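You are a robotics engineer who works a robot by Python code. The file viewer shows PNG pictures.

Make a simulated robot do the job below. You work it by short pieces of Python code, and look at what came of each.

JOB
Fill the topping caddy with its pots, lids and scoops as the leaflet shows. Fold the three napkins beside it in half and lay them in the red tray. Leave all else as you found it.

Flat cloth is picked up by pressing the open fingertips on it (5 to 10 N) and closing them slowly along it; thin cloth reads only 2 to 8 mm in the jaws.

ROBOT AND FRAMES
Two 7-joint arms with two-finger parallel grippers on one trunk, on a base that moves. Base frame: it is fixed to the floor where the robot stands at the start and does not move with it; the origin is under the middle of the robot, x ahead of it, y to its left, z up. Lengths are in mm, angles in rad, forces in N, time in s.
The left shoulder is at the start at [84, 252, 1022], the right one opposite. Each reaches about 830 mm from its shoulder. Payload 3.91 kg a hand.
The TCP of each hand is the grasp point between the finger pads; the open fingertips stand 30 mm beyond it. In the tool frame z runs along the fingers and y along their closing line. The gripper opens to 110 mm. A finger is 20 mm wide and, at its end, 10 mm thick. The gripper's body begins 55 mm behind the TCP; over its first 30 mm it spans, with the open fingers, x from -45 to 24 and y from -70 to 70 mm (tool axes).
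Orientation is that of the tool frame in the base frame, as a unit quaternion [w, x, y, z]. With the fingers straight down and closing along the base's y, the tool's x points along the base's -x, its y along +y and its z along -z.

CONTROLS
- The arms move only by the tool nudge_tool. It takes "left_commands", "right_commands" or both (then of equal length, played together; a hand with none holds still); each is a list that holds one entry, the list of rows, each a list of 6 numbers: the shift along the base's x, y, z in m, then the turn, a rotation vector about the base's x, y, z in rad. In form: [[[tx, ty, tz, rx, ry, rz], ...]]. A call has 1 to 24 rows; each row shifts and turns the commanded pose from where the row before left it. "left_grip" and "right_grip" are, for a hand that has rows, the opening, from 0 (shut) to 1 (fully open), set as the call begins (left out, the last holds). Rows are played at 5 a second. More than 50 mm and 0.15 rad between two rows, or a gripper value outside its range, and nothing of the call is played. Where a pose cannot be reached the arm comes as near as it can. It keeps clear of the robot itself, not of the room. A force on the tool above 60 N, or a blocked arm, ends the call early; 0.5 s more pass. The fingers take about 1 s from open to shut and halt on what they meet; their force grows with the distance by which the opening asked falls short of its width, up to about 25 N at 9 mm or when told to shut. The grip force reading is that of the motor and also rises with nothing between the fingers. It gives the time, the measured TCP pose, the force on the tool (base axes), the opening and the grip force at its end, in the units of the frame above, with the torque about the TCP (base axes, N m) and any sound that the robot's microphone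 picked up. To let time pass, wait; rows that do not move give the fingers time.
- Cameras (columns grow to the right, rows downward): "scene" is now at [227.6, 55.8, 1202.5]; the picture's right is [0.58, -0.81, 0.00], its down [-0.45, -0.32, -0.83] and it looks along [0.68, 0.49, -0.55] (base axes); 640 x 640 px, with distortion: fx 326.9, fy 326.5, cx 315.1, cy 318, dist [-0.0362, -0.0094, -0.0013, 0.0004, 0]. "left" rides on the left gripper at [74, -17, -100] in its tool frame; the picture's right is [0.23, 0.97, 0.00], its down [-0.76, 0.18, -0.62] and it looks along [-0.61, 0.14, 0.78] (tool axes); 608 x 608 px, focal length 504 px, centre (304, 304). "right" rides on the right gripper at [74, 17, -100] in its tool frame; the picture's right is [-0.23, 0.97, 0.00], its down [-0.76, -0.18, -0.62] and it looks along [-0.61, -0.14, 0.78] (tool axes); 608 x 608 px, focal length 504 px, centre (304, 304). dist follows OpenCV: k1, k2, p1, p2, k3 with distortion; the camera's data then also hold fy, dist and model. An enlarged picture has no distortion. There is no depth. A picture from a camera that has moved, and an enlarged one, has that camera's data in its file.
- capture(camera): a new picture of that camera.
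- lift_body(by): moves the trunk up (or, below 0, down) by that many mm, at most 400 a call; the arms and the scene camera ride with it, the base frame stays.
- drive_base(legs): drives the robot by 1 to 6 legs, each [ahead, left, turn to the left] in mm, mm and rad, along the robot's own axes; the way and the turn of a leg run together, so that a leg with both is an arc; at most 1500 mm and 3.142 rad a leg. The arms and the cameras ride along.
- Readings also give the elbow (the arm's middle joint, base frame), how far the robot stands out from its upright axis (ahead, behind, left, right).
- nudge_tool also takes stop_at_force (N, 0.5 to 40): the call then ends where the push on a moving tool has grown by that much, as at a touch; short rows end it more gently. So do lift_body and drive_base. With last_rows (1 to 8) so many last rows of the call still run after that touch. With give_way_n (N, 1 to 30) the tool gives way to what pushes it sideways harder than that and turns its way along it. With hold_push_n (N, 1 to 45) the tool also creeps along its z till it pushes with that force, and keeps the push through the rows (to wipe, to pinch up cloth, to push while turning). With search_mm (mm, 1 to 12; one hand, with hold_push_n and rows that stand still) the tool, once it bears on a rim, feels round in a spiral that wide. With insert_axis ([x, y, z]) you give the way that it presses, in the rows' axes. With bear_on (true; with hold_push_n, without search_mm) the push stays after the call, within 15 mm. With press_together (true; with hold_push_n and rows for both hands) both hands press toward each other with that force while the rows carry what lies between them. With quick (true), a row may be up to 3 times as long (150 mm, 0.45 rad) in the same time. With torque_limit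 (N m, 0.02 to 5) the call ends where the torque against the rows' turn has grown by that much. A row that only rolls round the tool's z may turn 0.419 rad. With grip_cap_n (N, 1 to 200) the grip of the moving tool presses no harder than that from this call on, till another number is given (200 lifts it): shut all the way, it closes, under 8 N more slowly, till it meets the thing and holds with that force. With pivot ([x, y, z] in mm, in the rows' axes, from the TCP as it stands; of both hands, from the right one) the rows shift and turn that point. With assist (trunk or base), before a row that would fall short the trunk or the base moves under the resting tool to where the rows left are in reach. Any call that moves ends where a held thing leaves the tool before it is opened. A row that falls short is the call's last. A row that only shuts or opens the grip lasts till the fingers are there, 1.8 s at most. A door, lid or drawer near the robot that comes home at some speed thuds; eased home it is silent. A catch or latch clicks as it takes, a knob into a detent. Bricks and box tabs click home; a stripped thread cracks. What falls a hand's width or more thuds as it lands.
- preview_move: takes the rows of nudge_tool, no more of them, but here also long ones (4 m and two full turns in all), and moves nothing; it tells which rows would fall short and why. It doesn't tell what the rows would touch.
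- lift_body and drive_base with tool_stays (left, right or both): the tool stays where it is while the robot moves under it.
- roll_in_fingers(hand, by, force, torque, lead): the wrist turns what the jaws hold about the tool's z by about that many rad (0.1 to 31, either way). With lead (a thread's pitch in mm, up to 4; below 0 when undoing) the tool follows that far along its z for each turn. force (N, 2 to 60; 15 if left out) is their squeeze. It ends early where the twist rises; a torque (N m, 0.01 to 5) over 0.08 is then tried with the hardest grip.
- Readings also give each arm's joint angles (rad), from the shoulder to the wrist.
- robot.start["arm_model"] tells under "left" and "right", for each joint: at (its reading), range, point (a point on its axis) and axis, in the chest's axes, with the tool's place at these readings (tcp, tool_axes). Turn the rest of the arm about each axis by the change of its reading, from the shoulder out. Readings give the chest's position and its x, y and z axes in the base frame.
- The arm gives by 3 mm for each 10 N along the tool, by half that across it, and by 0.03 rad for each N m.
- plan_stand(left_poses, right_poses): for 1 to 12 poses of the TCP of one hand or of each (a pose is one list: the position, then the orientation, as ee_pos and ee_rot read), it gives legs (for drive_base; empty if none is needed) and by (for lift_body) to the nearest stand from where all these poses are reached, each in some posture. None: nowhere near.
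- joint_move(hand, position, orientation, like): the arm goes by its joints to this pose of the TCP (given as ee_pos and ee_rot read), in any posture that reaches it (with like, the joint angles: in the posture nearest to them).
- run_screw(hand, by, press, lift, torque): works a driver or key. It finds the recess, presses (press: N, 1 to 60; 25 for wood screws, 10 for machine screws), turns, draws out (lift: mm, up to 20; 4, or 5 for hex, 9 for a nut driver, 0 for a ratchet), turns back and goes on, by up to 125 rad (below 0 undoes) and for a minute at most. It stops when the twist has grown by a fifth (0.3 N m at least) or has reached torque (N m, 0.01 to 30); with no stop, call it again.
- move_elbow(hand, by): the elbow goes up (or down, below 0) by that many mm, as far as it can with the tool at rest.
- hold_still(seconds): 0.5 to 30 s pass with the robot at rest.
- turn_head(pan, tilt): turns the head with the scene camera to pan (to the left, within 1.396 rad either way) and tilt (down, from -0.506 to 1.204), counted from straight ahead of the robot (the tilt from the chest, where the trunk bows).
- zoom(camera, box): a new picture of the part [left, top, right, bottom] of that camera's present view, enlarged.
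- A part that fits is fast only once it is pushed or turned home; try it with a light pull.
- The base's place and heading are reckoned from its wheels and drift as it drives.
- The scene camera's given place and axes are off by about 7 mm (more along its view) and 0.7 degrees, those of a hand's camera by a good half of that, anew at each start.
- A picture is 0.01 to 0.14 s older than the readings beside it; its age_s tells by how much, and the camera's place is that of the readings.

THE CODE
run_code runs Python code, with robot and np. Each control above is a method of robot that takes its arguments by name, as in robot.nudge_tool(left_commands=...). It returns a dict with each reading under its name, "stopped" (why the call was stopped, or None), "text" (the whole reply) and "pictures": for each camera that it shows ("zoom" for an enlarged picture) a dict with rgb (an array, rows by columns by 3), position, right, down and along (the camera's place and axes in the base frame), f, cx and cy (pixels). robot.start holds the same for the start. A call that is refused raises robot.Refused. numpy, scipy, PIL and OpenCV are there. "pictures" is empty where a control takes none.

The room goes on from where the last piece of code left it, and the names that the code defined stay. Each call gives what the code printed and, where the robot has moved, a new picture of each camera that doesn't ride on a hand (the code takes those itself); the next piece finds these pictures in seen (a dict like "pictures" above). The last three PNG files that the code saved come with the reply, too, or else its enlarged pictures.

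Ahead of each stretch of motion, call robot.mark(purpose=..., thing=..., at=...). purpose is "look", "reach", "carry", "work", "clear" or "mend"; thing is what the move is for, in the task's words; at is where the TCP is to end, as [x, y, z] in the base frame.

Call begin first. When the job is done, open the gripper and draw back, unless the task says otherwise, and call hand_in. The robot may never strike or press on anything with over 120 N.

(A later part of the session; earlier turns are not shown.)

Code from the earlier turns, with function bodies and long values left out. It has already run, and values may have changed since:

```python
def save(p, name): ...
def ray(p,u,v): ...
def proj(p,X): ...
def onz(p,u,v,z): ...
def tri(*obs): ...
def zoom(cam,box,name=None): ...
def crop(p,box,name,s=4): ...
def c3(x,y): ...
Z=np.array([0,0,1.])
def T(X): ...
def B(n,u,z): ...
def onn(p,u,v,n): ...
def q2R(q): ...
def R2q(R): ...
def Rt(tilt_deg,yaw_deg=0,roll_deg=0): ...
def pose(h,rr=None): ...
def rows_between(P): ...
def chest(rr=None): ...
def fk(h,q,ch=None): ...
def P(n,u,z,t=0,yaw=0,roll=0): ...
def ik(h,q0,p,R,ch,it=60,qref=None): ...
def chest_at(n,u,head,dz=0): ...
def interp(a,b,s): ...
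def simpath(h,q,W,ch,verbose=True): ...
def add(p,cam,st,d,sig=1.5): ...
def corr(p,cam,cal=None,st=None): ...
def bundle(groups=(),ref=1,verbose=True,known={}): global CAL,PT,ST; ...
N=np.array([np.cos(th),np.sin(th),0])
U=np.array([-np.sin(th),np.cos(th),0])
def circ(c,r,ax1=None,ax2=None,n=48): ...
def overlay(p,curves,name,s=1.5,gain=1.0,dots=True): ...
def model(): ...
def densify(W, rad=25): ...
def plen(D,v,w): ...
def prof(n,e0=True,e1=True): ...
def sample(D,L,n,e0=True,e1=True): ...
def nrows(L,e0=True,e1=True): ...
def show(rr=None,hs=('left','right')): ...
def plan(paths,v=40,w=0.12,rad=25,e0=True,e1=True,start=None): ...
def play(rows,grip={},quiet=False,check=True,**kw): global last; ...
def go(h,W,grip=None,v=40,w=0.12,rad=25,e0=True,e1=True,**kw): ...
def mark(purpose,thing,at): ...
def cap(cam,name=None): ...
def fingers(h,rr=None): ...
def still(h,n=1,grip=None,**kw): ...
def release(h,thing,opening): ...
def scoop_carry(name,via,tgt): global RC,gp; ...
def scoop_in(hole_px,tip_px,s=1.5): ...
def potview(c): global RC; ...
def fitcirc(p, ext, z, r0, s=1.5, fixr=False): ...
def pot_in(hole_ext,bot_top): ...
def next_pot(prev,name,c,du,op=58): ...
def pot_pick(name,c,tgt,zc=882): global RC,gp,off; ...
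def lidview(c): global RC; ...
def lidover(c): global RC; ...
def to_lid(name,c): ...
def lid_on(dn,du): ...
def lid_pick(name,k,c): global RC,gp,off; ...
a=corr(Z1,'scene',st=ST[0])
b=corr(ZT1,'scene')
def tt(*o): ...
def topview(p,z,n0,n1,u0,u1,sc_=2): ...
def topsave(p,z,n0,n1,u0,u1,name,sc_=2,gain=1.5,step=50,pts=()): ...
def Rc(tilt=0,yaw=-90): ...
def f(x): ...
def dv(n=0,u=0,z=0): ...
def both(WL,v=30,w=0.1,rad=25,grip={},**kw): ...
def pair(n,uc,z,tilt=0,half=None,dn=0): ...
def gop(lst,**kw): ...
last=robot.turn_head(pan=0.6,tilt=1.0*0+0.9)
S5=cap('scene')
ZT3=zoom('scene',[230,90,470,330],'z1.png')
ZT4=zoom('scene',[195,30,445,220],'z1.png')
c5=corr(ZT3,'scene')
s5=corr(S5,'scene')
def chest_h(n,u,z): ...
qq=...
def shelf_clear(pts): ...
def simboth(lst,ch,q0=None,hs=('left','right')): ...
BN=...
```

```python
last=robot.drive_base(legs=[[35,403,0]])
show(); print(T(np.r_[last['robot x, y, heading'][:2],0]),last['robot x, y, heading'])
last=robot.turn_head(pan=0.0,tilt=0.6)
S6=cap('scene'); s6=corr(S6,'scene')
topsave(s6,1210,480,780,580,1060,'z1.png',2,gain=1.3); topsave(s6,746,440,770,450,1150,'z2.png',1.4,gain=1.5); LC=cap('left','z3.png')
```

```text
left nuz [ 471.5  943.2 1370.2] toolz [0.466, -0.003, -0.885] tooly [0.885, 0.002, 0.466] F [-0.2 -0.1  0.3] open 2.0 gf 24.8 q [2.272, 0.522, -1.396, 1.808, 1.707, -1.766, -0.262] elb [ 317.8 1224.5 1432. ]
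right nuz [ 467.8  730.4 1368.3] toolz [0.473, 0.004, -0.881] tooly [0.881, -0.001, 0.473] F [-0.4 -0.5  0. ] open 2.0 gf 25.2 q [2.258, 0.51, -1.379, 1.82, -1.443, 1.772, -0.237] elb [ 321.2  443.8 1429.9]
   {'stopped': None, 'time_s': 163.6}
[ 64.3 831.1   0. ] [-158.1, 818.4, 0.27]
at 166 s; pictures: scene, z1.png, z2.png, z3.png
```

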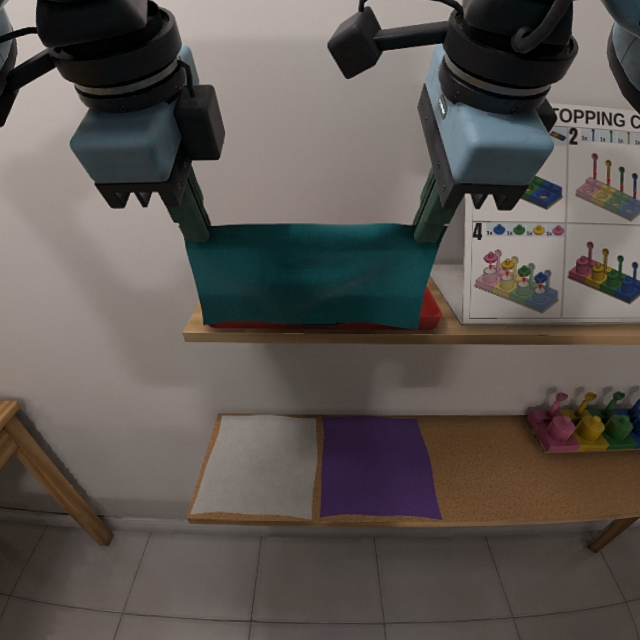

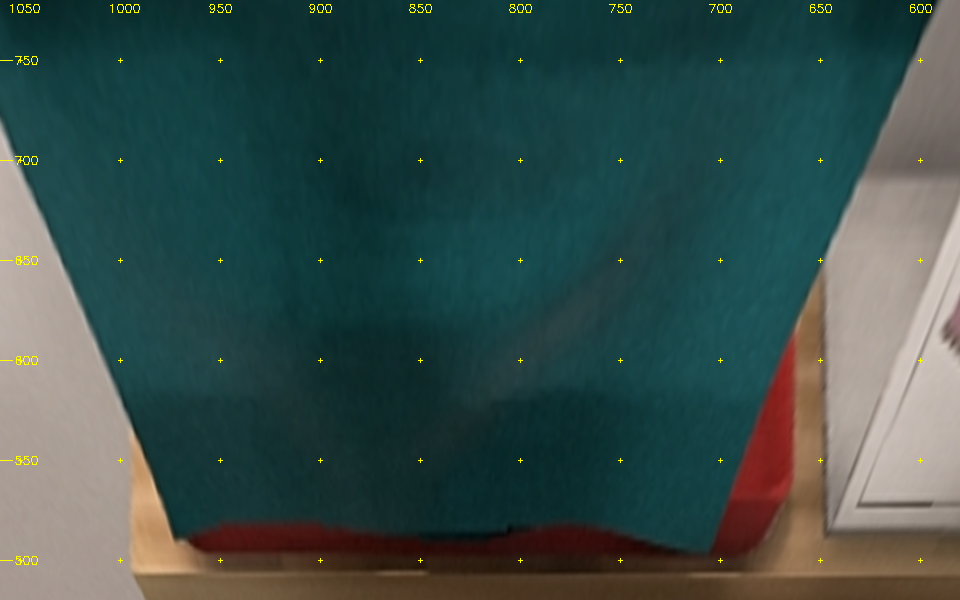

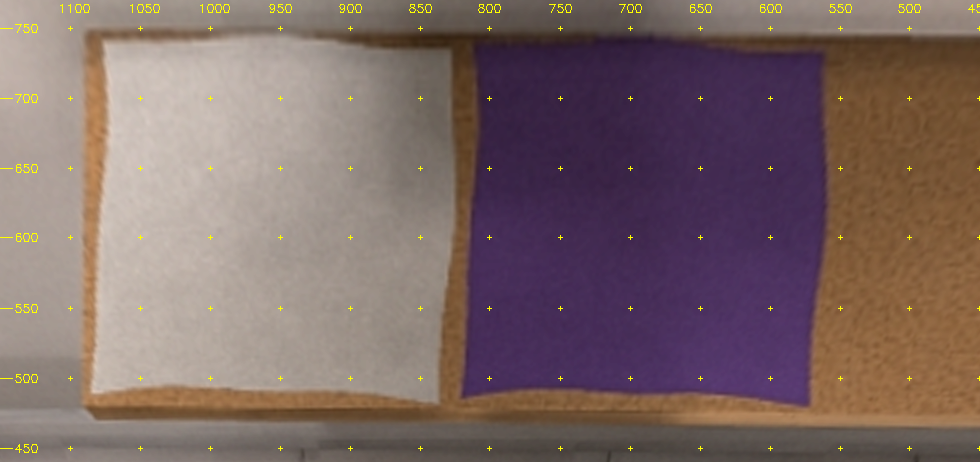

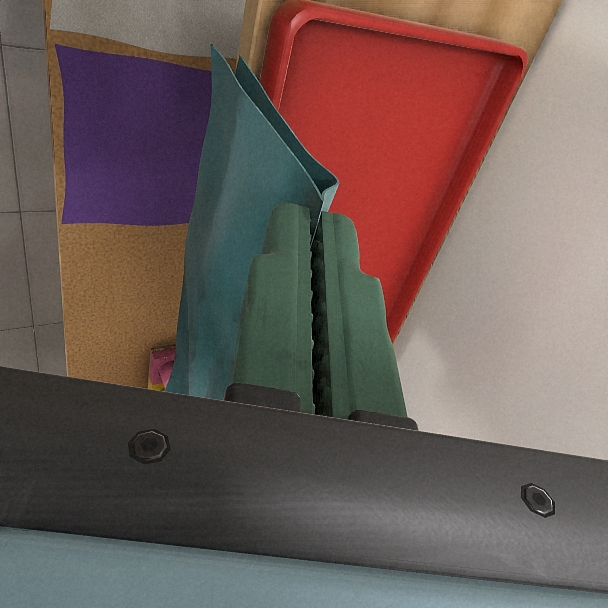

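```python
lc=corr(LC,'left'); ZS=zoom('scene',[175,165,455,345],'z1.png'); RC=cap('right','z2.png')
print('hem left front',tt((s6,204,324),(lc,211,44)))
p,R=pose('left'); print('tip left',T(p+R.apply([0,0,30]))); p,R=pose('right'); print('tip right',T(p+R.apply([0,0,30])))
for z in (1230,1235,1240): print(z,'front',T(onz(lc,211,44,z)),'back',T(onz(lc,240,57,z)))
for z in (1208,1211):
    print('rim',z,[T(onz(lc,u,v,z)) for u,v in((281,112),(293,28),(400,30),(520,54),(522,70),(460,205),(395,340))])
def rect(n0,n1,u0,u1,z): return np.array([B(n0,u0,z),B(n0,u1,z),B(n1,u1,z),B(n1,u0,z),B(n0,u0,z)])
overlay(lc,[rect(535,708,666,978,1210),rect(535,708,666,978,1191)],'z3.png',gain=1.2)
```

```text
hem left front (array([ 494.7,  963.3, 1224.7]), array([2.5, 2.5]))
tip left [ 485.1  941.7 1343.8]
tip right [ 481.8  728.7 1342.1]
1230 front [ 494.5  962.6 1230. ] back [ 508.1  958.9 1230. ]
1235 front [ 492.6  963.8 1235. ] back [ 505.8  960.2 1235. ]
1240 front [ 490.6  965.  1240. ] back [ 503.6  961.5 1240. ]
rim 1208 [array([ 545.6,  928.4, 1208. ]), array([ 542.9,  968.8, 1208. ]), array([ 606.6,  975.8, 1208. ]), array([ 706.2,  974.3, 1208. ]), array([ 714.9,  965.4, 1208. ]), array([ 716.6,  865.5, 1208. ]), array([ 715.1,  720.5, 1208. ])]
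rim 1211 [array([ 543.9,  929.5, 1211. ]), array([ 541.2,  969.4, 1211. ]), array([ 604.1,  976.3, 1211. ]), array([ 702.5,  974.8, 1211. ]), array([ 711.,  966., 1211.]), array([ 712.8,  867.4, 1211. ]), array([ 711.3,  724.2, 1211. ])]
at 166 s; pictures: z1.png, z2.png, z3.png
```

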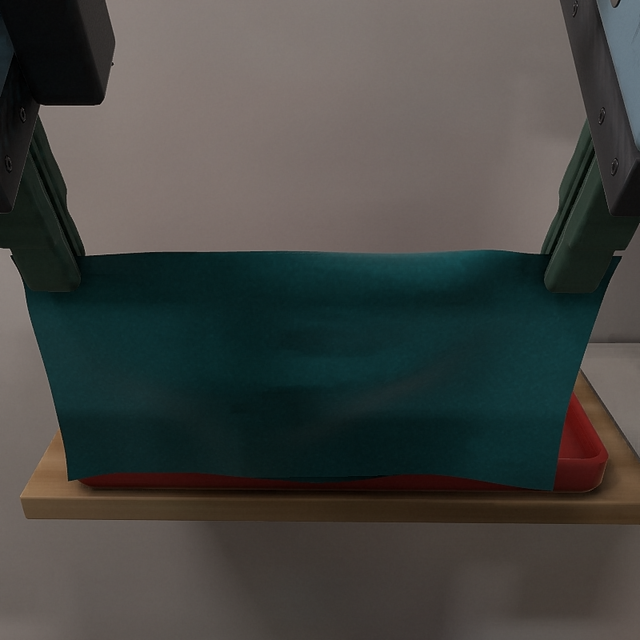

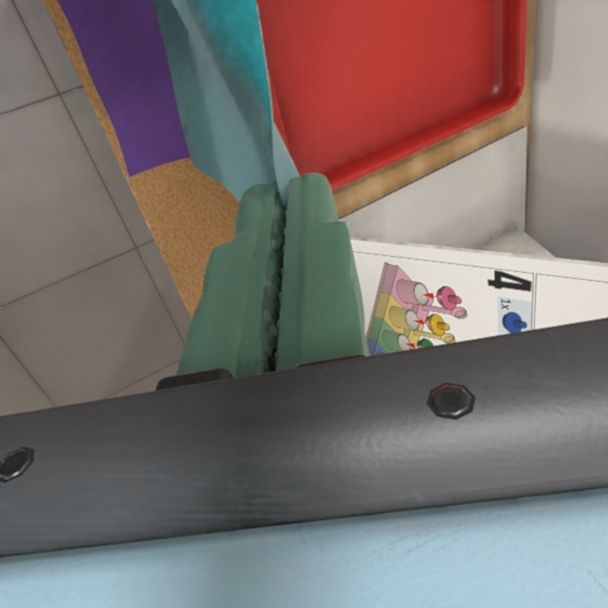

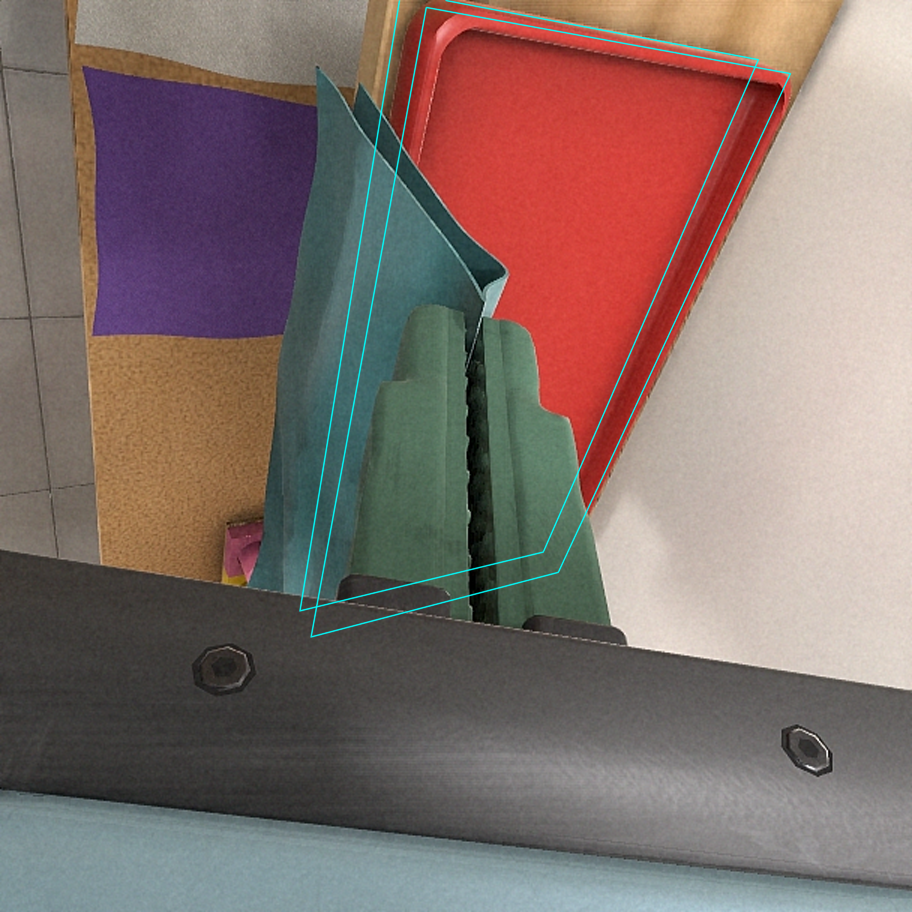

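```python
def tip(n,uc,z,tilt,**kw):
    a=np.radians(tilt); return pair(n-30*np.sin(a),uc,z+30*np.cos(a),tilt,**kw)
TU=821
gop([tip(600,TU,1345,28),tip(674,TU,1335,28),tip(674,TU,1308,28)],v=24,rad=[30,14])
def looks():
    global LC,RC,ZS
    LC=cap('left','z1.png'); RC=cap('right','z2.png'); ZS=zoom('scene',[185,135,455,355]); overlay(ZS,[],'z3.png',gain=1.5)
looks()
```

```text
left nuz [ 663.2  927.6 1336.6] toolz [0.469, -0.001, -0.883] tooly [0.883, 0.001, 0.469] F [-0.5 -0.5  0.2] open 2.0 gf 25.0 q [2.115, 0.232, -1.524, 1.054, 1.499, -1.569, -0.75] elb [ 367.8 1131.8 1398. ]
right nuz [ 659.6  714.4 1334.2] toolz [0.473, 0.004, -0.881] tooly [0.881, -0.001, 0.473] F [-0.3 -0.6  0.3] open 2.0 gf 25.1 q [2.094, 0.302, -1.487, 1.127, -1.669, 1.583, -0.749] elb [ 367.1  509.  1391. ]
   {'stopped': None, 'time_s': 168.9, "left joints allow a turn about the tool's z of": [2.094, -3.665], "right joints allow a turn about the tool's z of": [3.665, -2.094]}
at 170 s; pictures: scene, z1.png, z2.png, z3.png
```

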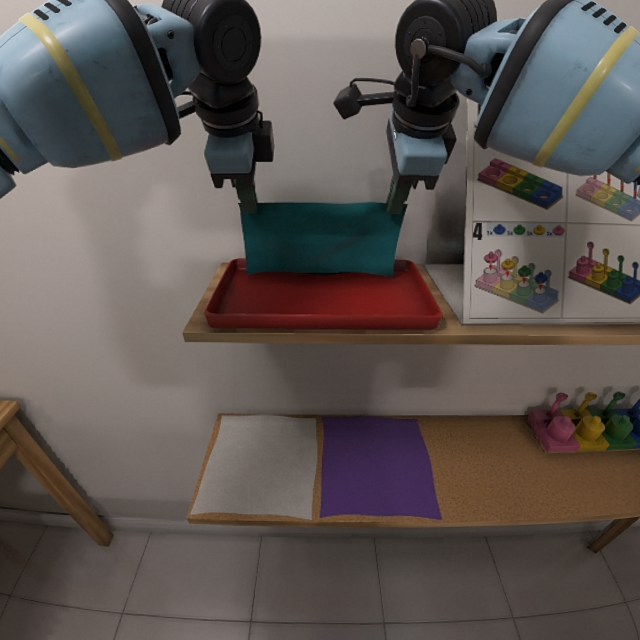

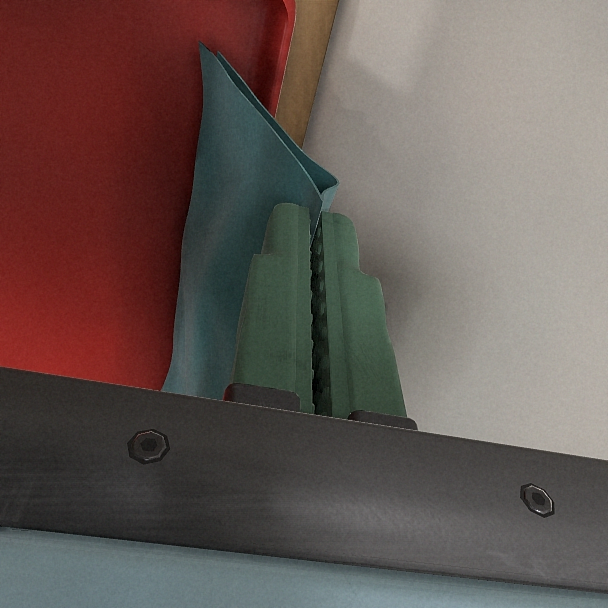

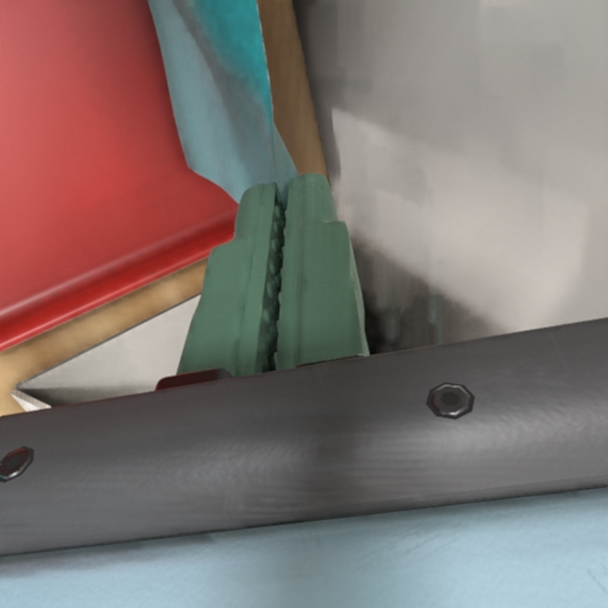

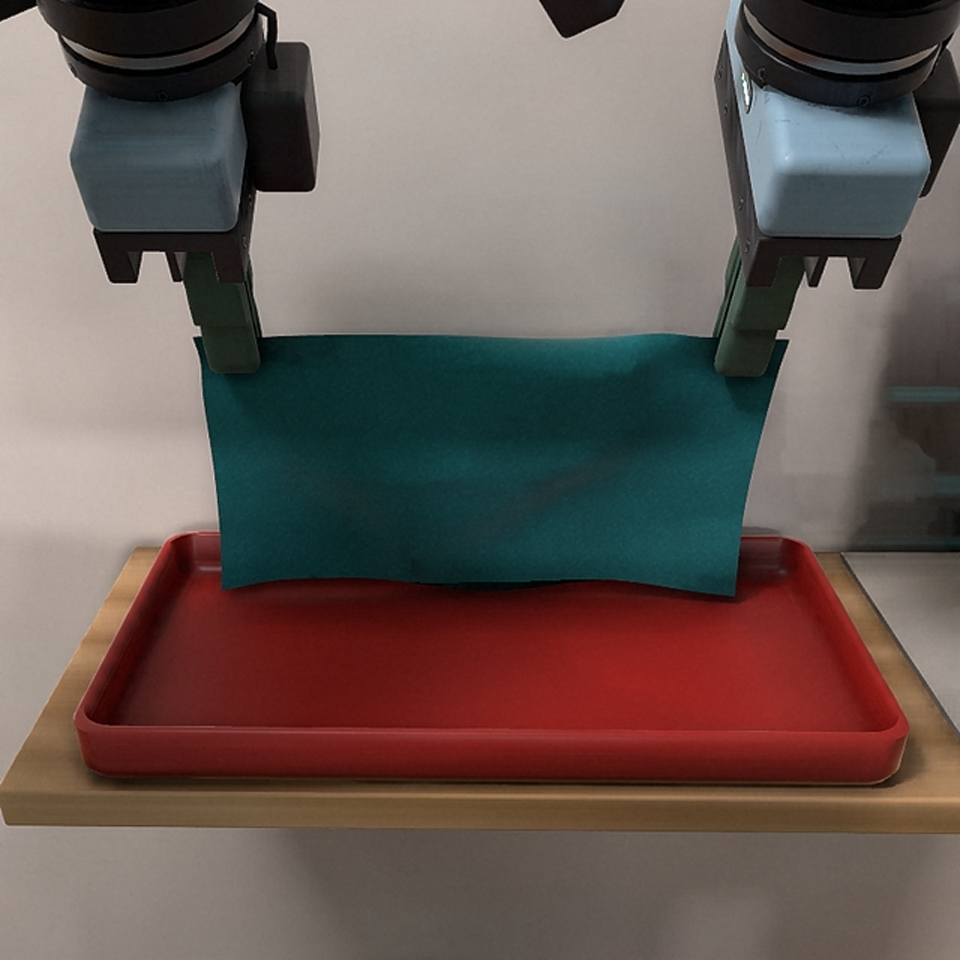

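```python
zs=corr(ZS,'scene'); lc=corr(LC,'left'); rc=corr(RC,'right')
print('hem L',tt((zs,223/1.5,589/1.5),(lc,200,42)),'hem R',tt((zs,736/1.5,597/1.5),(rc,189,168)))
print('rim back-left',tt((zs,172/1.5,536/1.5),(lc,296,2)))
for z in(1208,1210,1212):print('front rim inner',[T(onz(zs,x/1.5,y/1.5,z)) for x,y in((110,725),(870,732))],'back rim',[T(onz(zs,x/1.5,y/1.5,z)) for x,y in((200,533),(780,538))])
print('floor back edge', [T(onz(zs,x/1.5,y/1.5,1191)) for x,y in((205,578),(760,584))])
```

```text
hem L (array([ 683. ,  949.4, 1193. ]), array([1.5, 1.5])) hem R (array([ 671. ,  700.1, 1195.9]), array([1.3, 1.3]))
rim back-left (array([ 712.6,  975.4, 1209.2]), array([4.8, 4.8]))
front rim inner [array([ 538.9,  966.9, 1208. ]), array([ 536.9,  678.8, 1208. ])] back rim [array([ 713.6,  966. , 1208. ]), array([ 711.7,  672.9, 1208. ])]
front rim inner [array([ 535.9,  965.8, 1210. ]), array([ 534. ,  680.1, 1210. ])] back rim [array([ 709.1,  964.9, 1210. ]), array([ 707.3,  674.2, 1210. ])]
front rim inner [array([ 532.9,  964.7, 1212. ]), array([ 531. ,  681.4, 1212. ])] back rim [array([ 704.7,  963.8, 1212. ]), array([ 702.9,  675.5, 1212. ])]
floor back edge [array([ 697.2,  962.4, 1191. ]), array([ 694.1,  684.1, 1191. ])]
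at 170 s; pictures: none, as the robot has not moved
```

```python
gop([tip(668,TU,1301,28),tip(655,TU,1291,29),tip(625,TU,1262,32)],v=12,rad=6)
looks()
```

```text
left nuz [ 612.5  927.8 1289.2] toolz [0.533, 0.001, -0.846] tooly [0.846, 0.002, 0.533] F [-0.  -0.8  0.3] open 2.0 gf 24.9 q [2.07, 0.407, -1.536, 1.511, 1.405, -1.525, -0.463] elb [ 361.6 1188.6 1378.9]
right nuz [ 609.3  715.2 1288.3] toolz [0.526, -0.004, -0.85] tooly [0.85, 0.005, 0.526] F [-0.1 -0.4  0.1] open 2.0 gf 25.1 q [2.053, 0.463, -1.51, 1.552, -1.745, 1.545, -0.487] elb [ 358.   457.6 1372.2]
   {'stopped': None, 'time_s': 172.6, "left joints allow a turn about the tool's z of": [2.443, -3.491], "right joints allow a turn about the tool's z of": [3.491, -2.443]}
at 173 s; pictures: scene, z1.png, z2.png, z3.png
```

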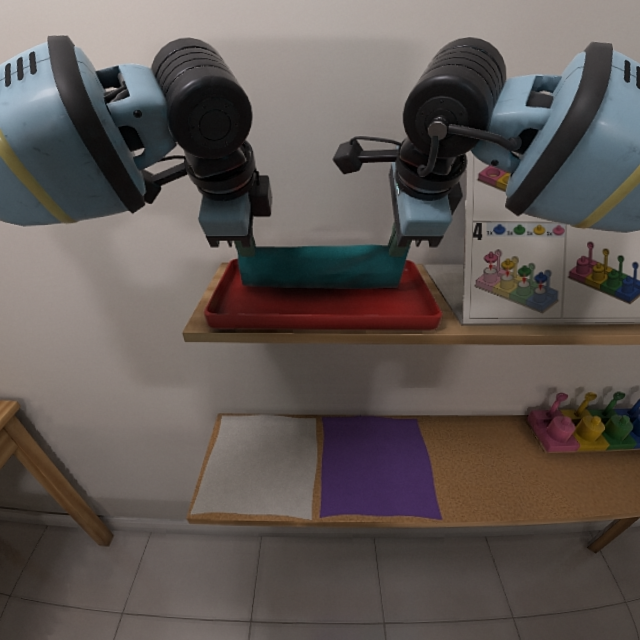

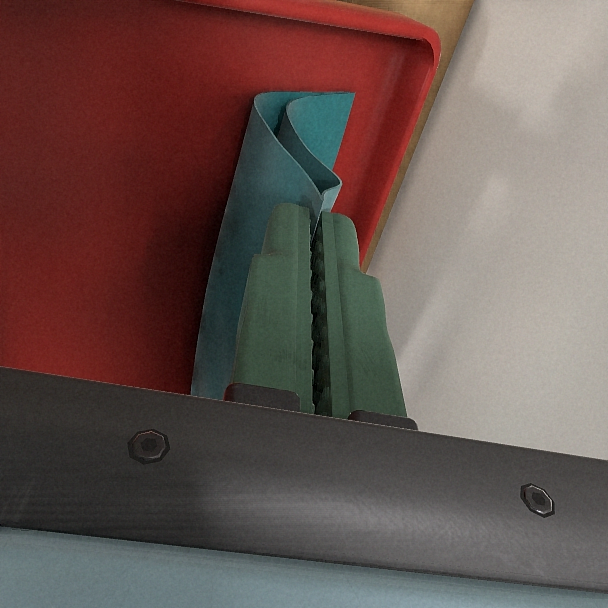

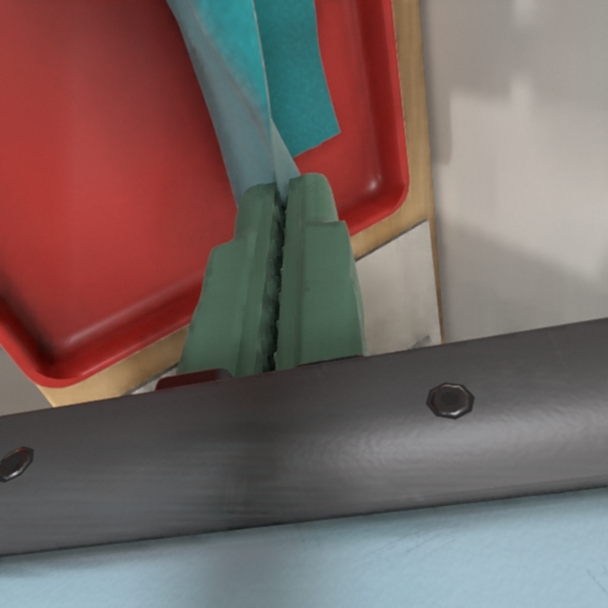

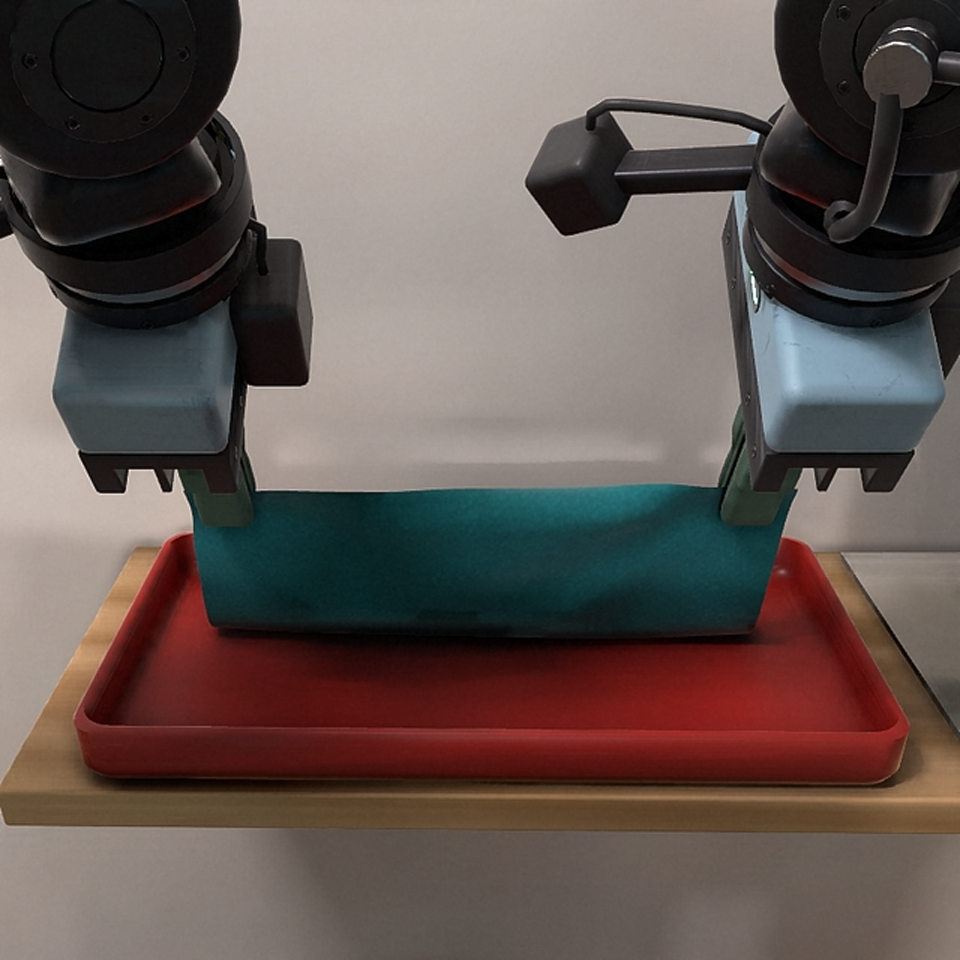

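```python
print('top corners',T(onz(corr(LC,'left'),355,93,1195)),T(onz(corr(RC,'right'),340,133,1195)))
gop([tip(592,TU,1231,35),tip(567,TU,1206,37)],v=12,rad=8)
looks()
```

```text
top corners [ 690.7  947.5 1195. ] [ 687.3  701.2 1195. ]
left nuz [ 551.3  927.8 1231.4] toolz [0.6, -0.002, -0.8] tooly [0.8, -0.001, 0.6] F [-0.2 -0.5  0. ] open 2.0 gf 25.3 q [2.035, 0.522, -1.597, 1.906, 1.269, -1.492, -0.171] elb [ 353.6 1224.1 1361.8]
right nuz [ 548.9  713.9 1229.9] toolz [0.6, 0.0, -0.8] tooly [0.8, -0.005, 0.6] F [-0.2 -0.5  0.2] open 2.0 gf 24.5 q [2.007, 0.59, -1.569, 1.95, -1.89, 1.506, -0.195] elb [ 346.7  420.4 1352.2]
   {'stopped': None, 'time_s': 174.9, "left joints allow a turn about the tool's z of": [2.793, -3.491], "right joints allow a turn about the tool's z of": [3.491, -2.793]}
at 175 s; pictures: scene, z1.png, z2.png, z3.png
```

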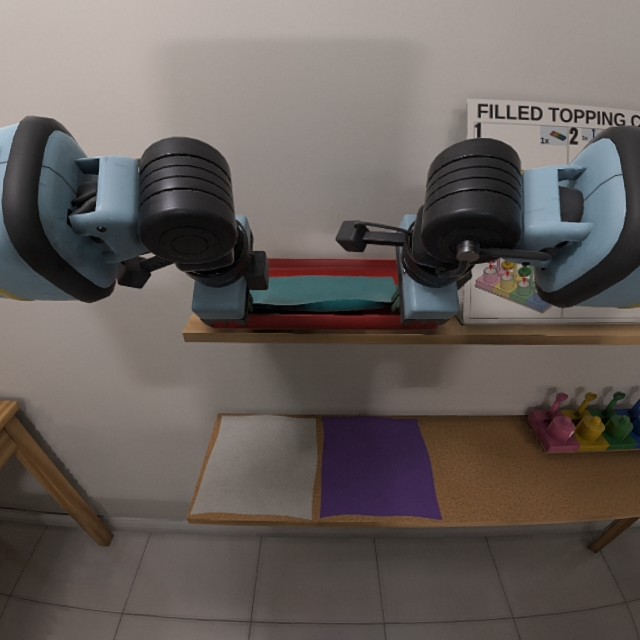

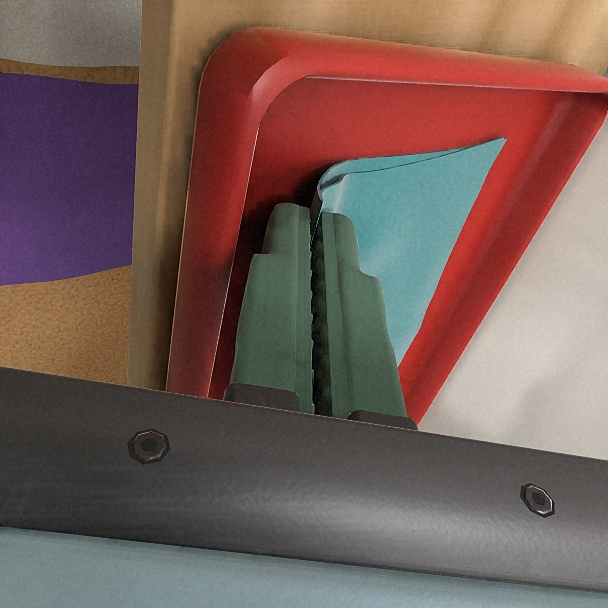

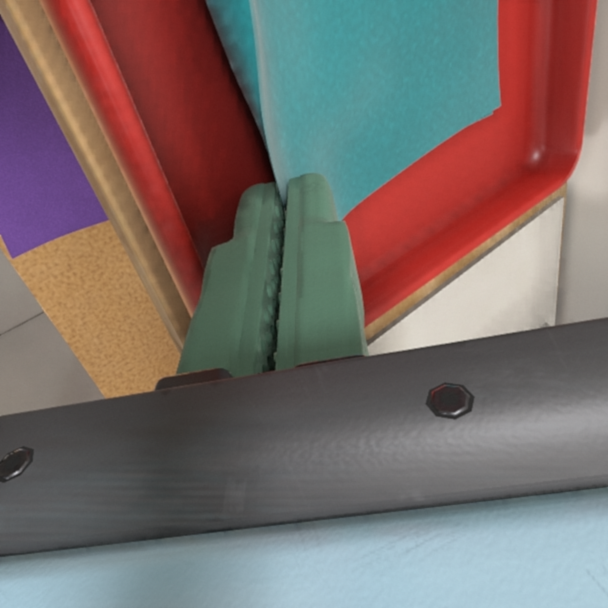

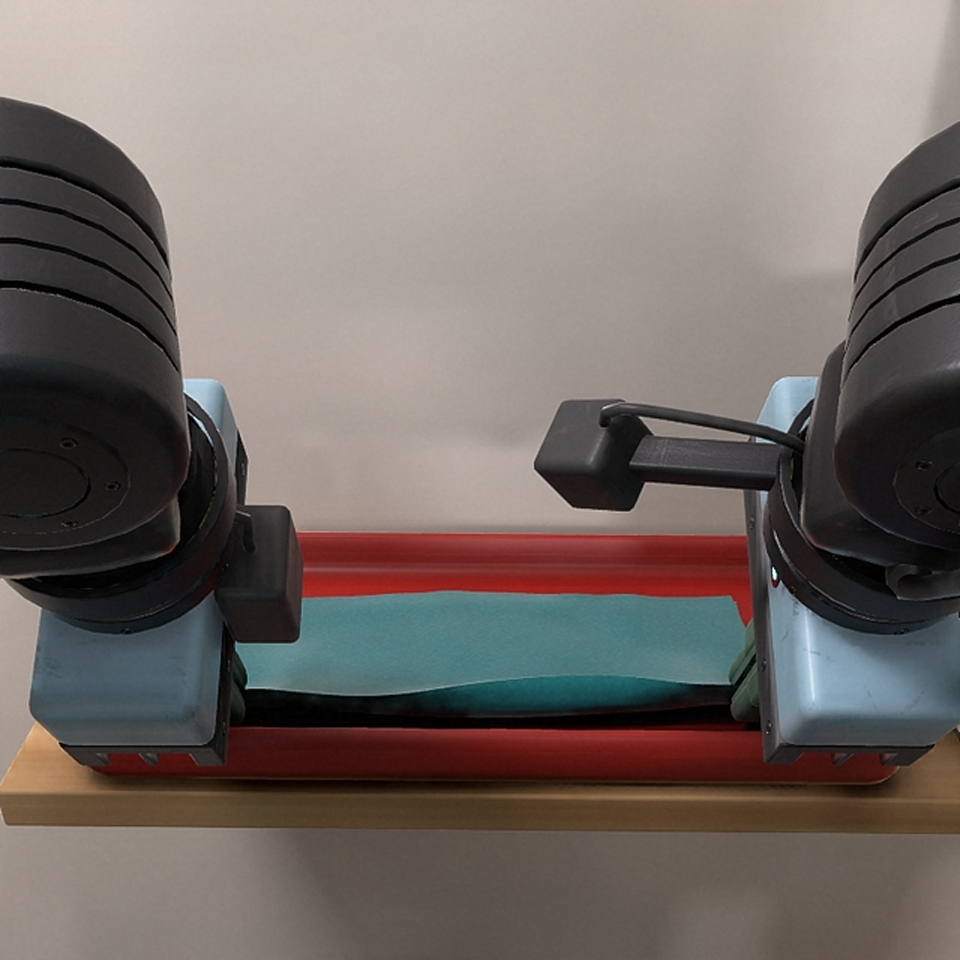

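```python
mark('clear','teal napkin',B(440,714,1290))
gop([tip(568,TU,1212,35)],v=10,quiet=True)
play({'left':[dv()],'right':[dv()]},{'left':13,'right':13},check=False,quiet=True)
gop([tip(551,TU,1244,35),tip(455,TU,1262,25)],v=22,rad=12)
looks()
topsave(corr(ZS,'scene'),1194,500,740,640,1000,'z2.png',2.6,gain=1.5)
```

```text
left nuz [ 444.8  928.6 1290.4] toolz [0.422, 0.0, -0.907] tooly [0.907, 0.001, 0.422] F [-0.4 -1.   0. ] open 13.0 gf 0.0 q [2.169, 0.539, -1.436, 2.019, 1.674, -1.695, -0.082] elb [ 332.5 1229.8 1401.9]
right nuz [ 442.5  714.1 1288.7] toolz [0.423, -0.001, -0.906] tooly [0.906, -0.0, 0.423] F [-0.3 -0.2  0. ] open 13.0 gf 0.0 q [2.155, 0.604, -1.419, 2.061, -1.47, 1.709, -0.105] elb [ 325.8  415.7 1394. ]
   {'stopped': None, 'time_s': 178.2, "left joints allow a turn about the tool's z of": [2.793, -3.142], "right joints allow a turn about the tool's z of": [3.142, -2.793]}
at 178 s; pictures: scene, z1.png, z3.png, z2.png
```

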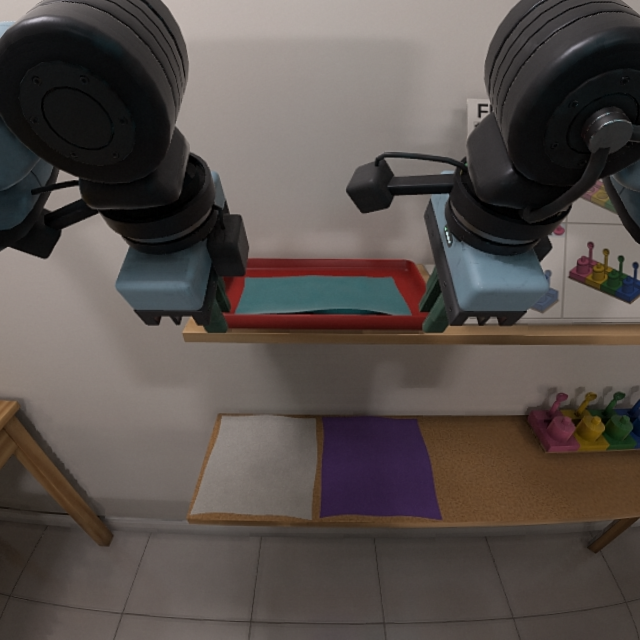

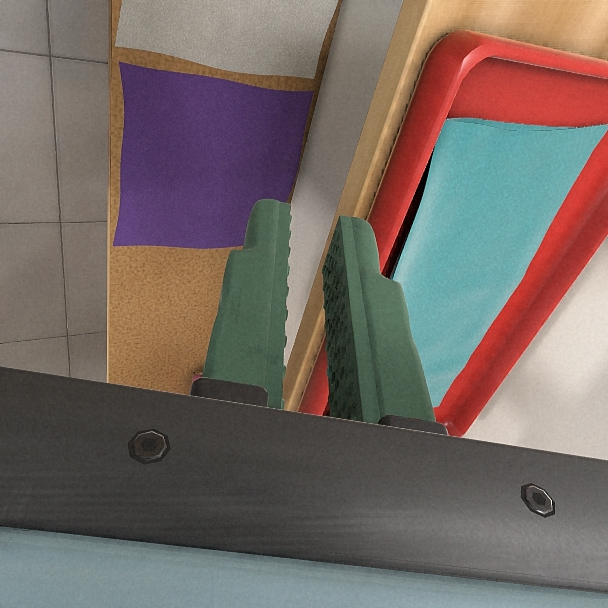

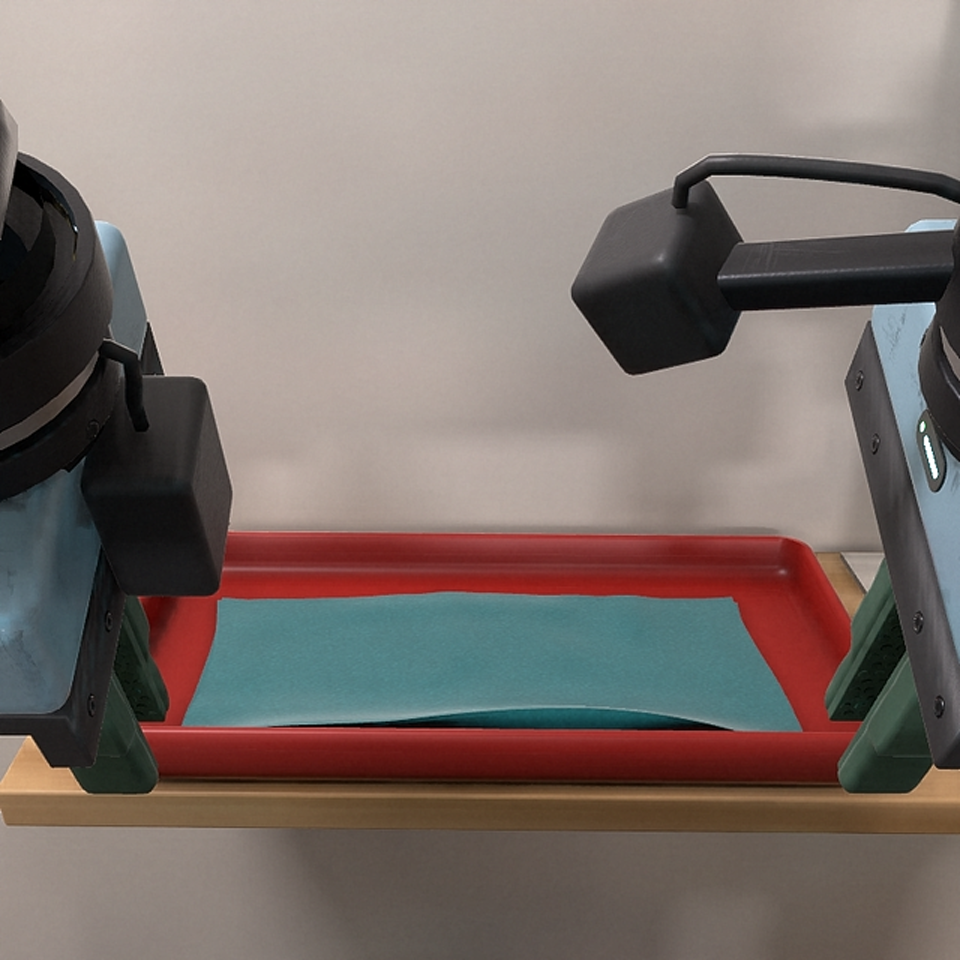

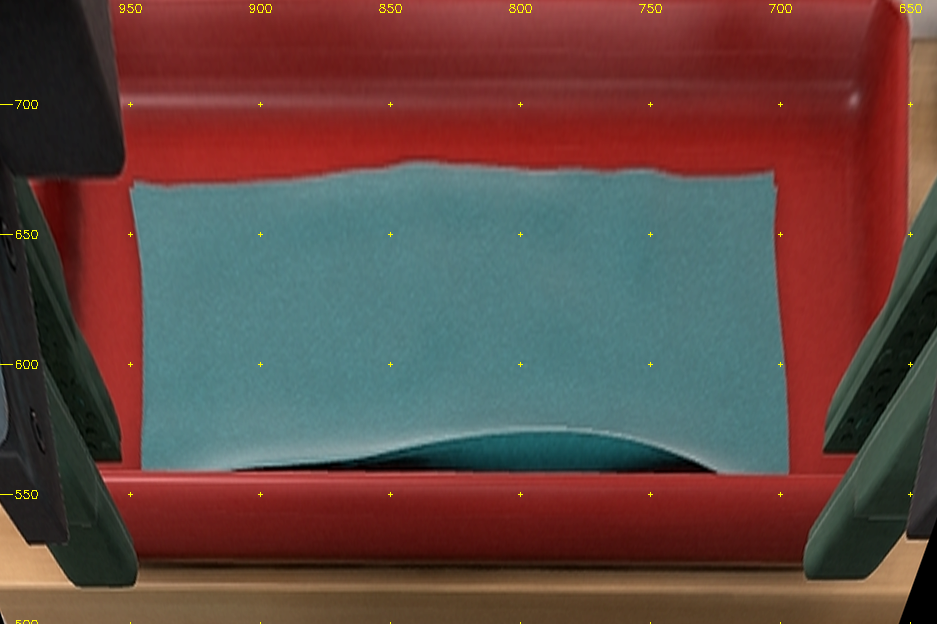

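```python
ZA1=zoom('scene',[265,265,405,335]); overlay(ZA1,[],'z1.png',gain=1.6)
ZA2=zoom('left',[370,90,608,440]); overlay(ZA2,[],'z2.png',gain=1.1)
RC=cap('right'); overlay(RC,[],'z3.png',gain=1.1)
```

```text
at 178 s; pictures: z1.png, z2.png, z3.png
```

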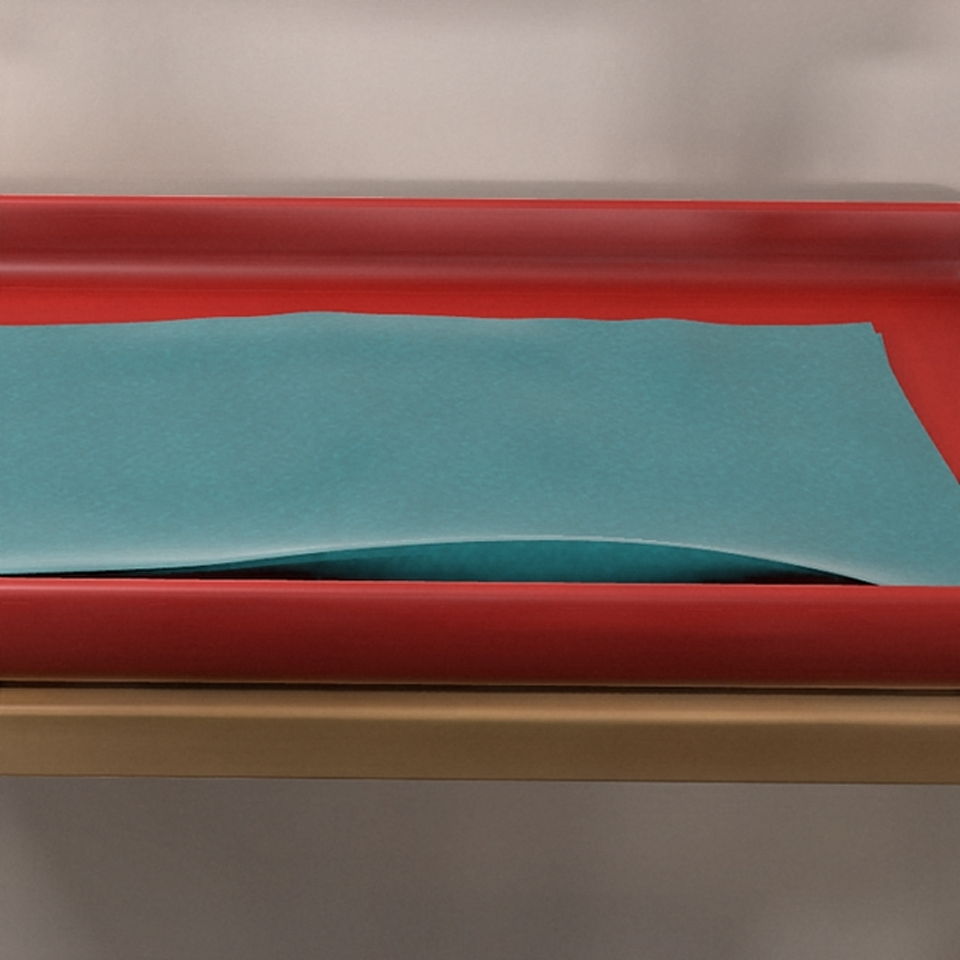

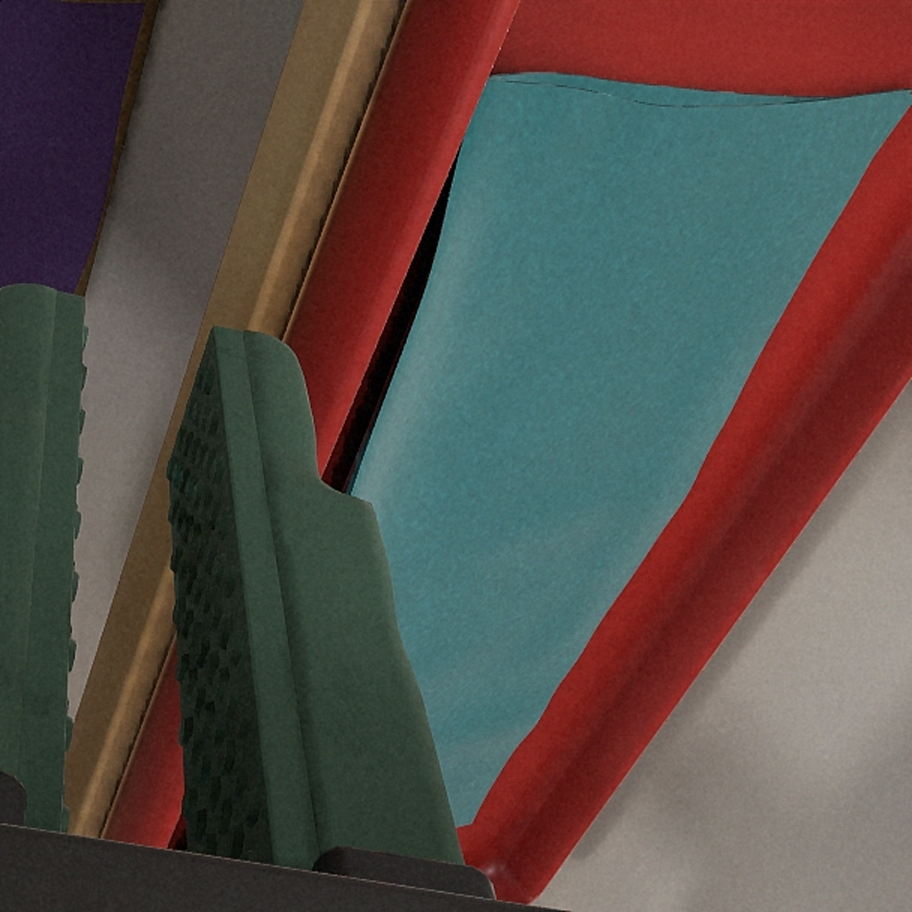

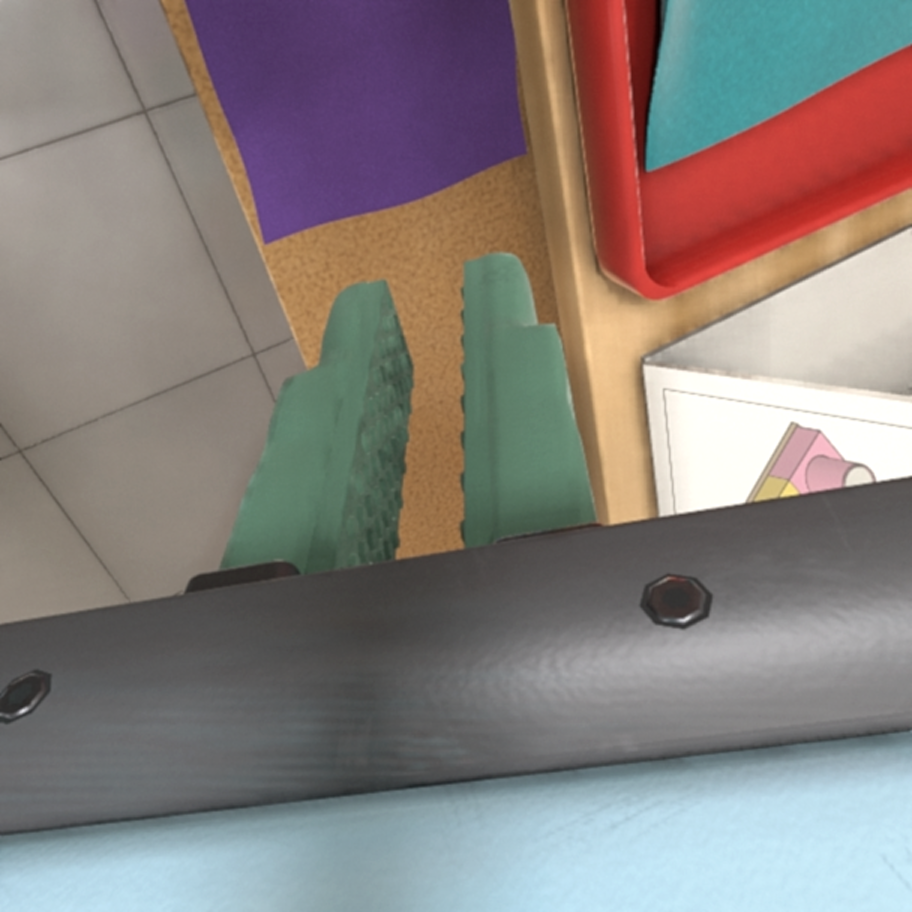

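```python
mark('reach','purple napkin',B(606,585,776))
gop([pair(428,TU,1125,14)],v=42,grip={'left':44,'right':44})
last=robot.lift_body(by=-228)
show(); print(T(last['chest position']),last['trunk travel left (down, up)'])
S7=cap('scene'); s7=corr(S7,'scene'); print(T(s7['position']),T(s7['along']))
topsave(s7,746,440,770,500,1130,'z1.png',1.6,gain=1.5)
topsave(corr(S6,'scene'),746,440,770,500,1130,'z2.png',1.6,gain=1.5)
```

```text
left nuz [ 431.6  926.8 1126.9] toolz [0.243, 0.003, -0.97] tooly [0.97, -0.001, 0.243] F [-0.8 -0.1  0. ] open 44.1 gf 0.0 q [1.897, 0.553, -1.625, 2.145, 1.506, -1.529, 0.023] elb [ 359.6 1233.8 1320.9]
right nuz [ 428.7  714.5 1125.2] toolz [0.243, -0.007, -0.97] tooly [0.97, 0.0, 0.243] F [-0.2 -0.5  0. ] open 44.1 gf 0.1 q [1.876, 0.627, -1.609, 2.19, -1.648, 1.545, -0.005] elb [ 348.7  409.2 1313.1]
   {'stopped': None, 'time_s': 179.8, "left joints allow a turn about the tool's z of": [2.967, -2.967], "right joints allow a turn about the tool's z of": [2.967, -2.967]}
left nuz [432.  927.1 898.9] toolz [0.236, -0.002, -0.972] tooly [0.972, 0.002, 0.236] F [-0.3 -0.6  0. ] open 44.1 gf 0.0 q [2.011, 0.48, -1.197, 2.391, 1.45, -1.948, 0.253] elb [ 454.4 1213.2  987.1]
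right nuz [428.5 715.  896.8] toolz [0.238, -0.001, -0.971] tooly [0.971, -0.001, 0.238] F [-0.3 -0.3  0.4] open 44.1 gf 0.0 q [1.962, 0.545, -1.147, 2.44, -1.693, 1.972, 0.22] elb [442.9 431.1 976. ]
   {'stopped': None, 'time_s': 182.9}
[ 131.6  831.7 1036.5] [-287.0, 228.0]
[ 320.4  834.6 1196.6] [ 0.8 -0.  -0.6]
at 183 s; pictures: scene, z1.png, z2.png
```

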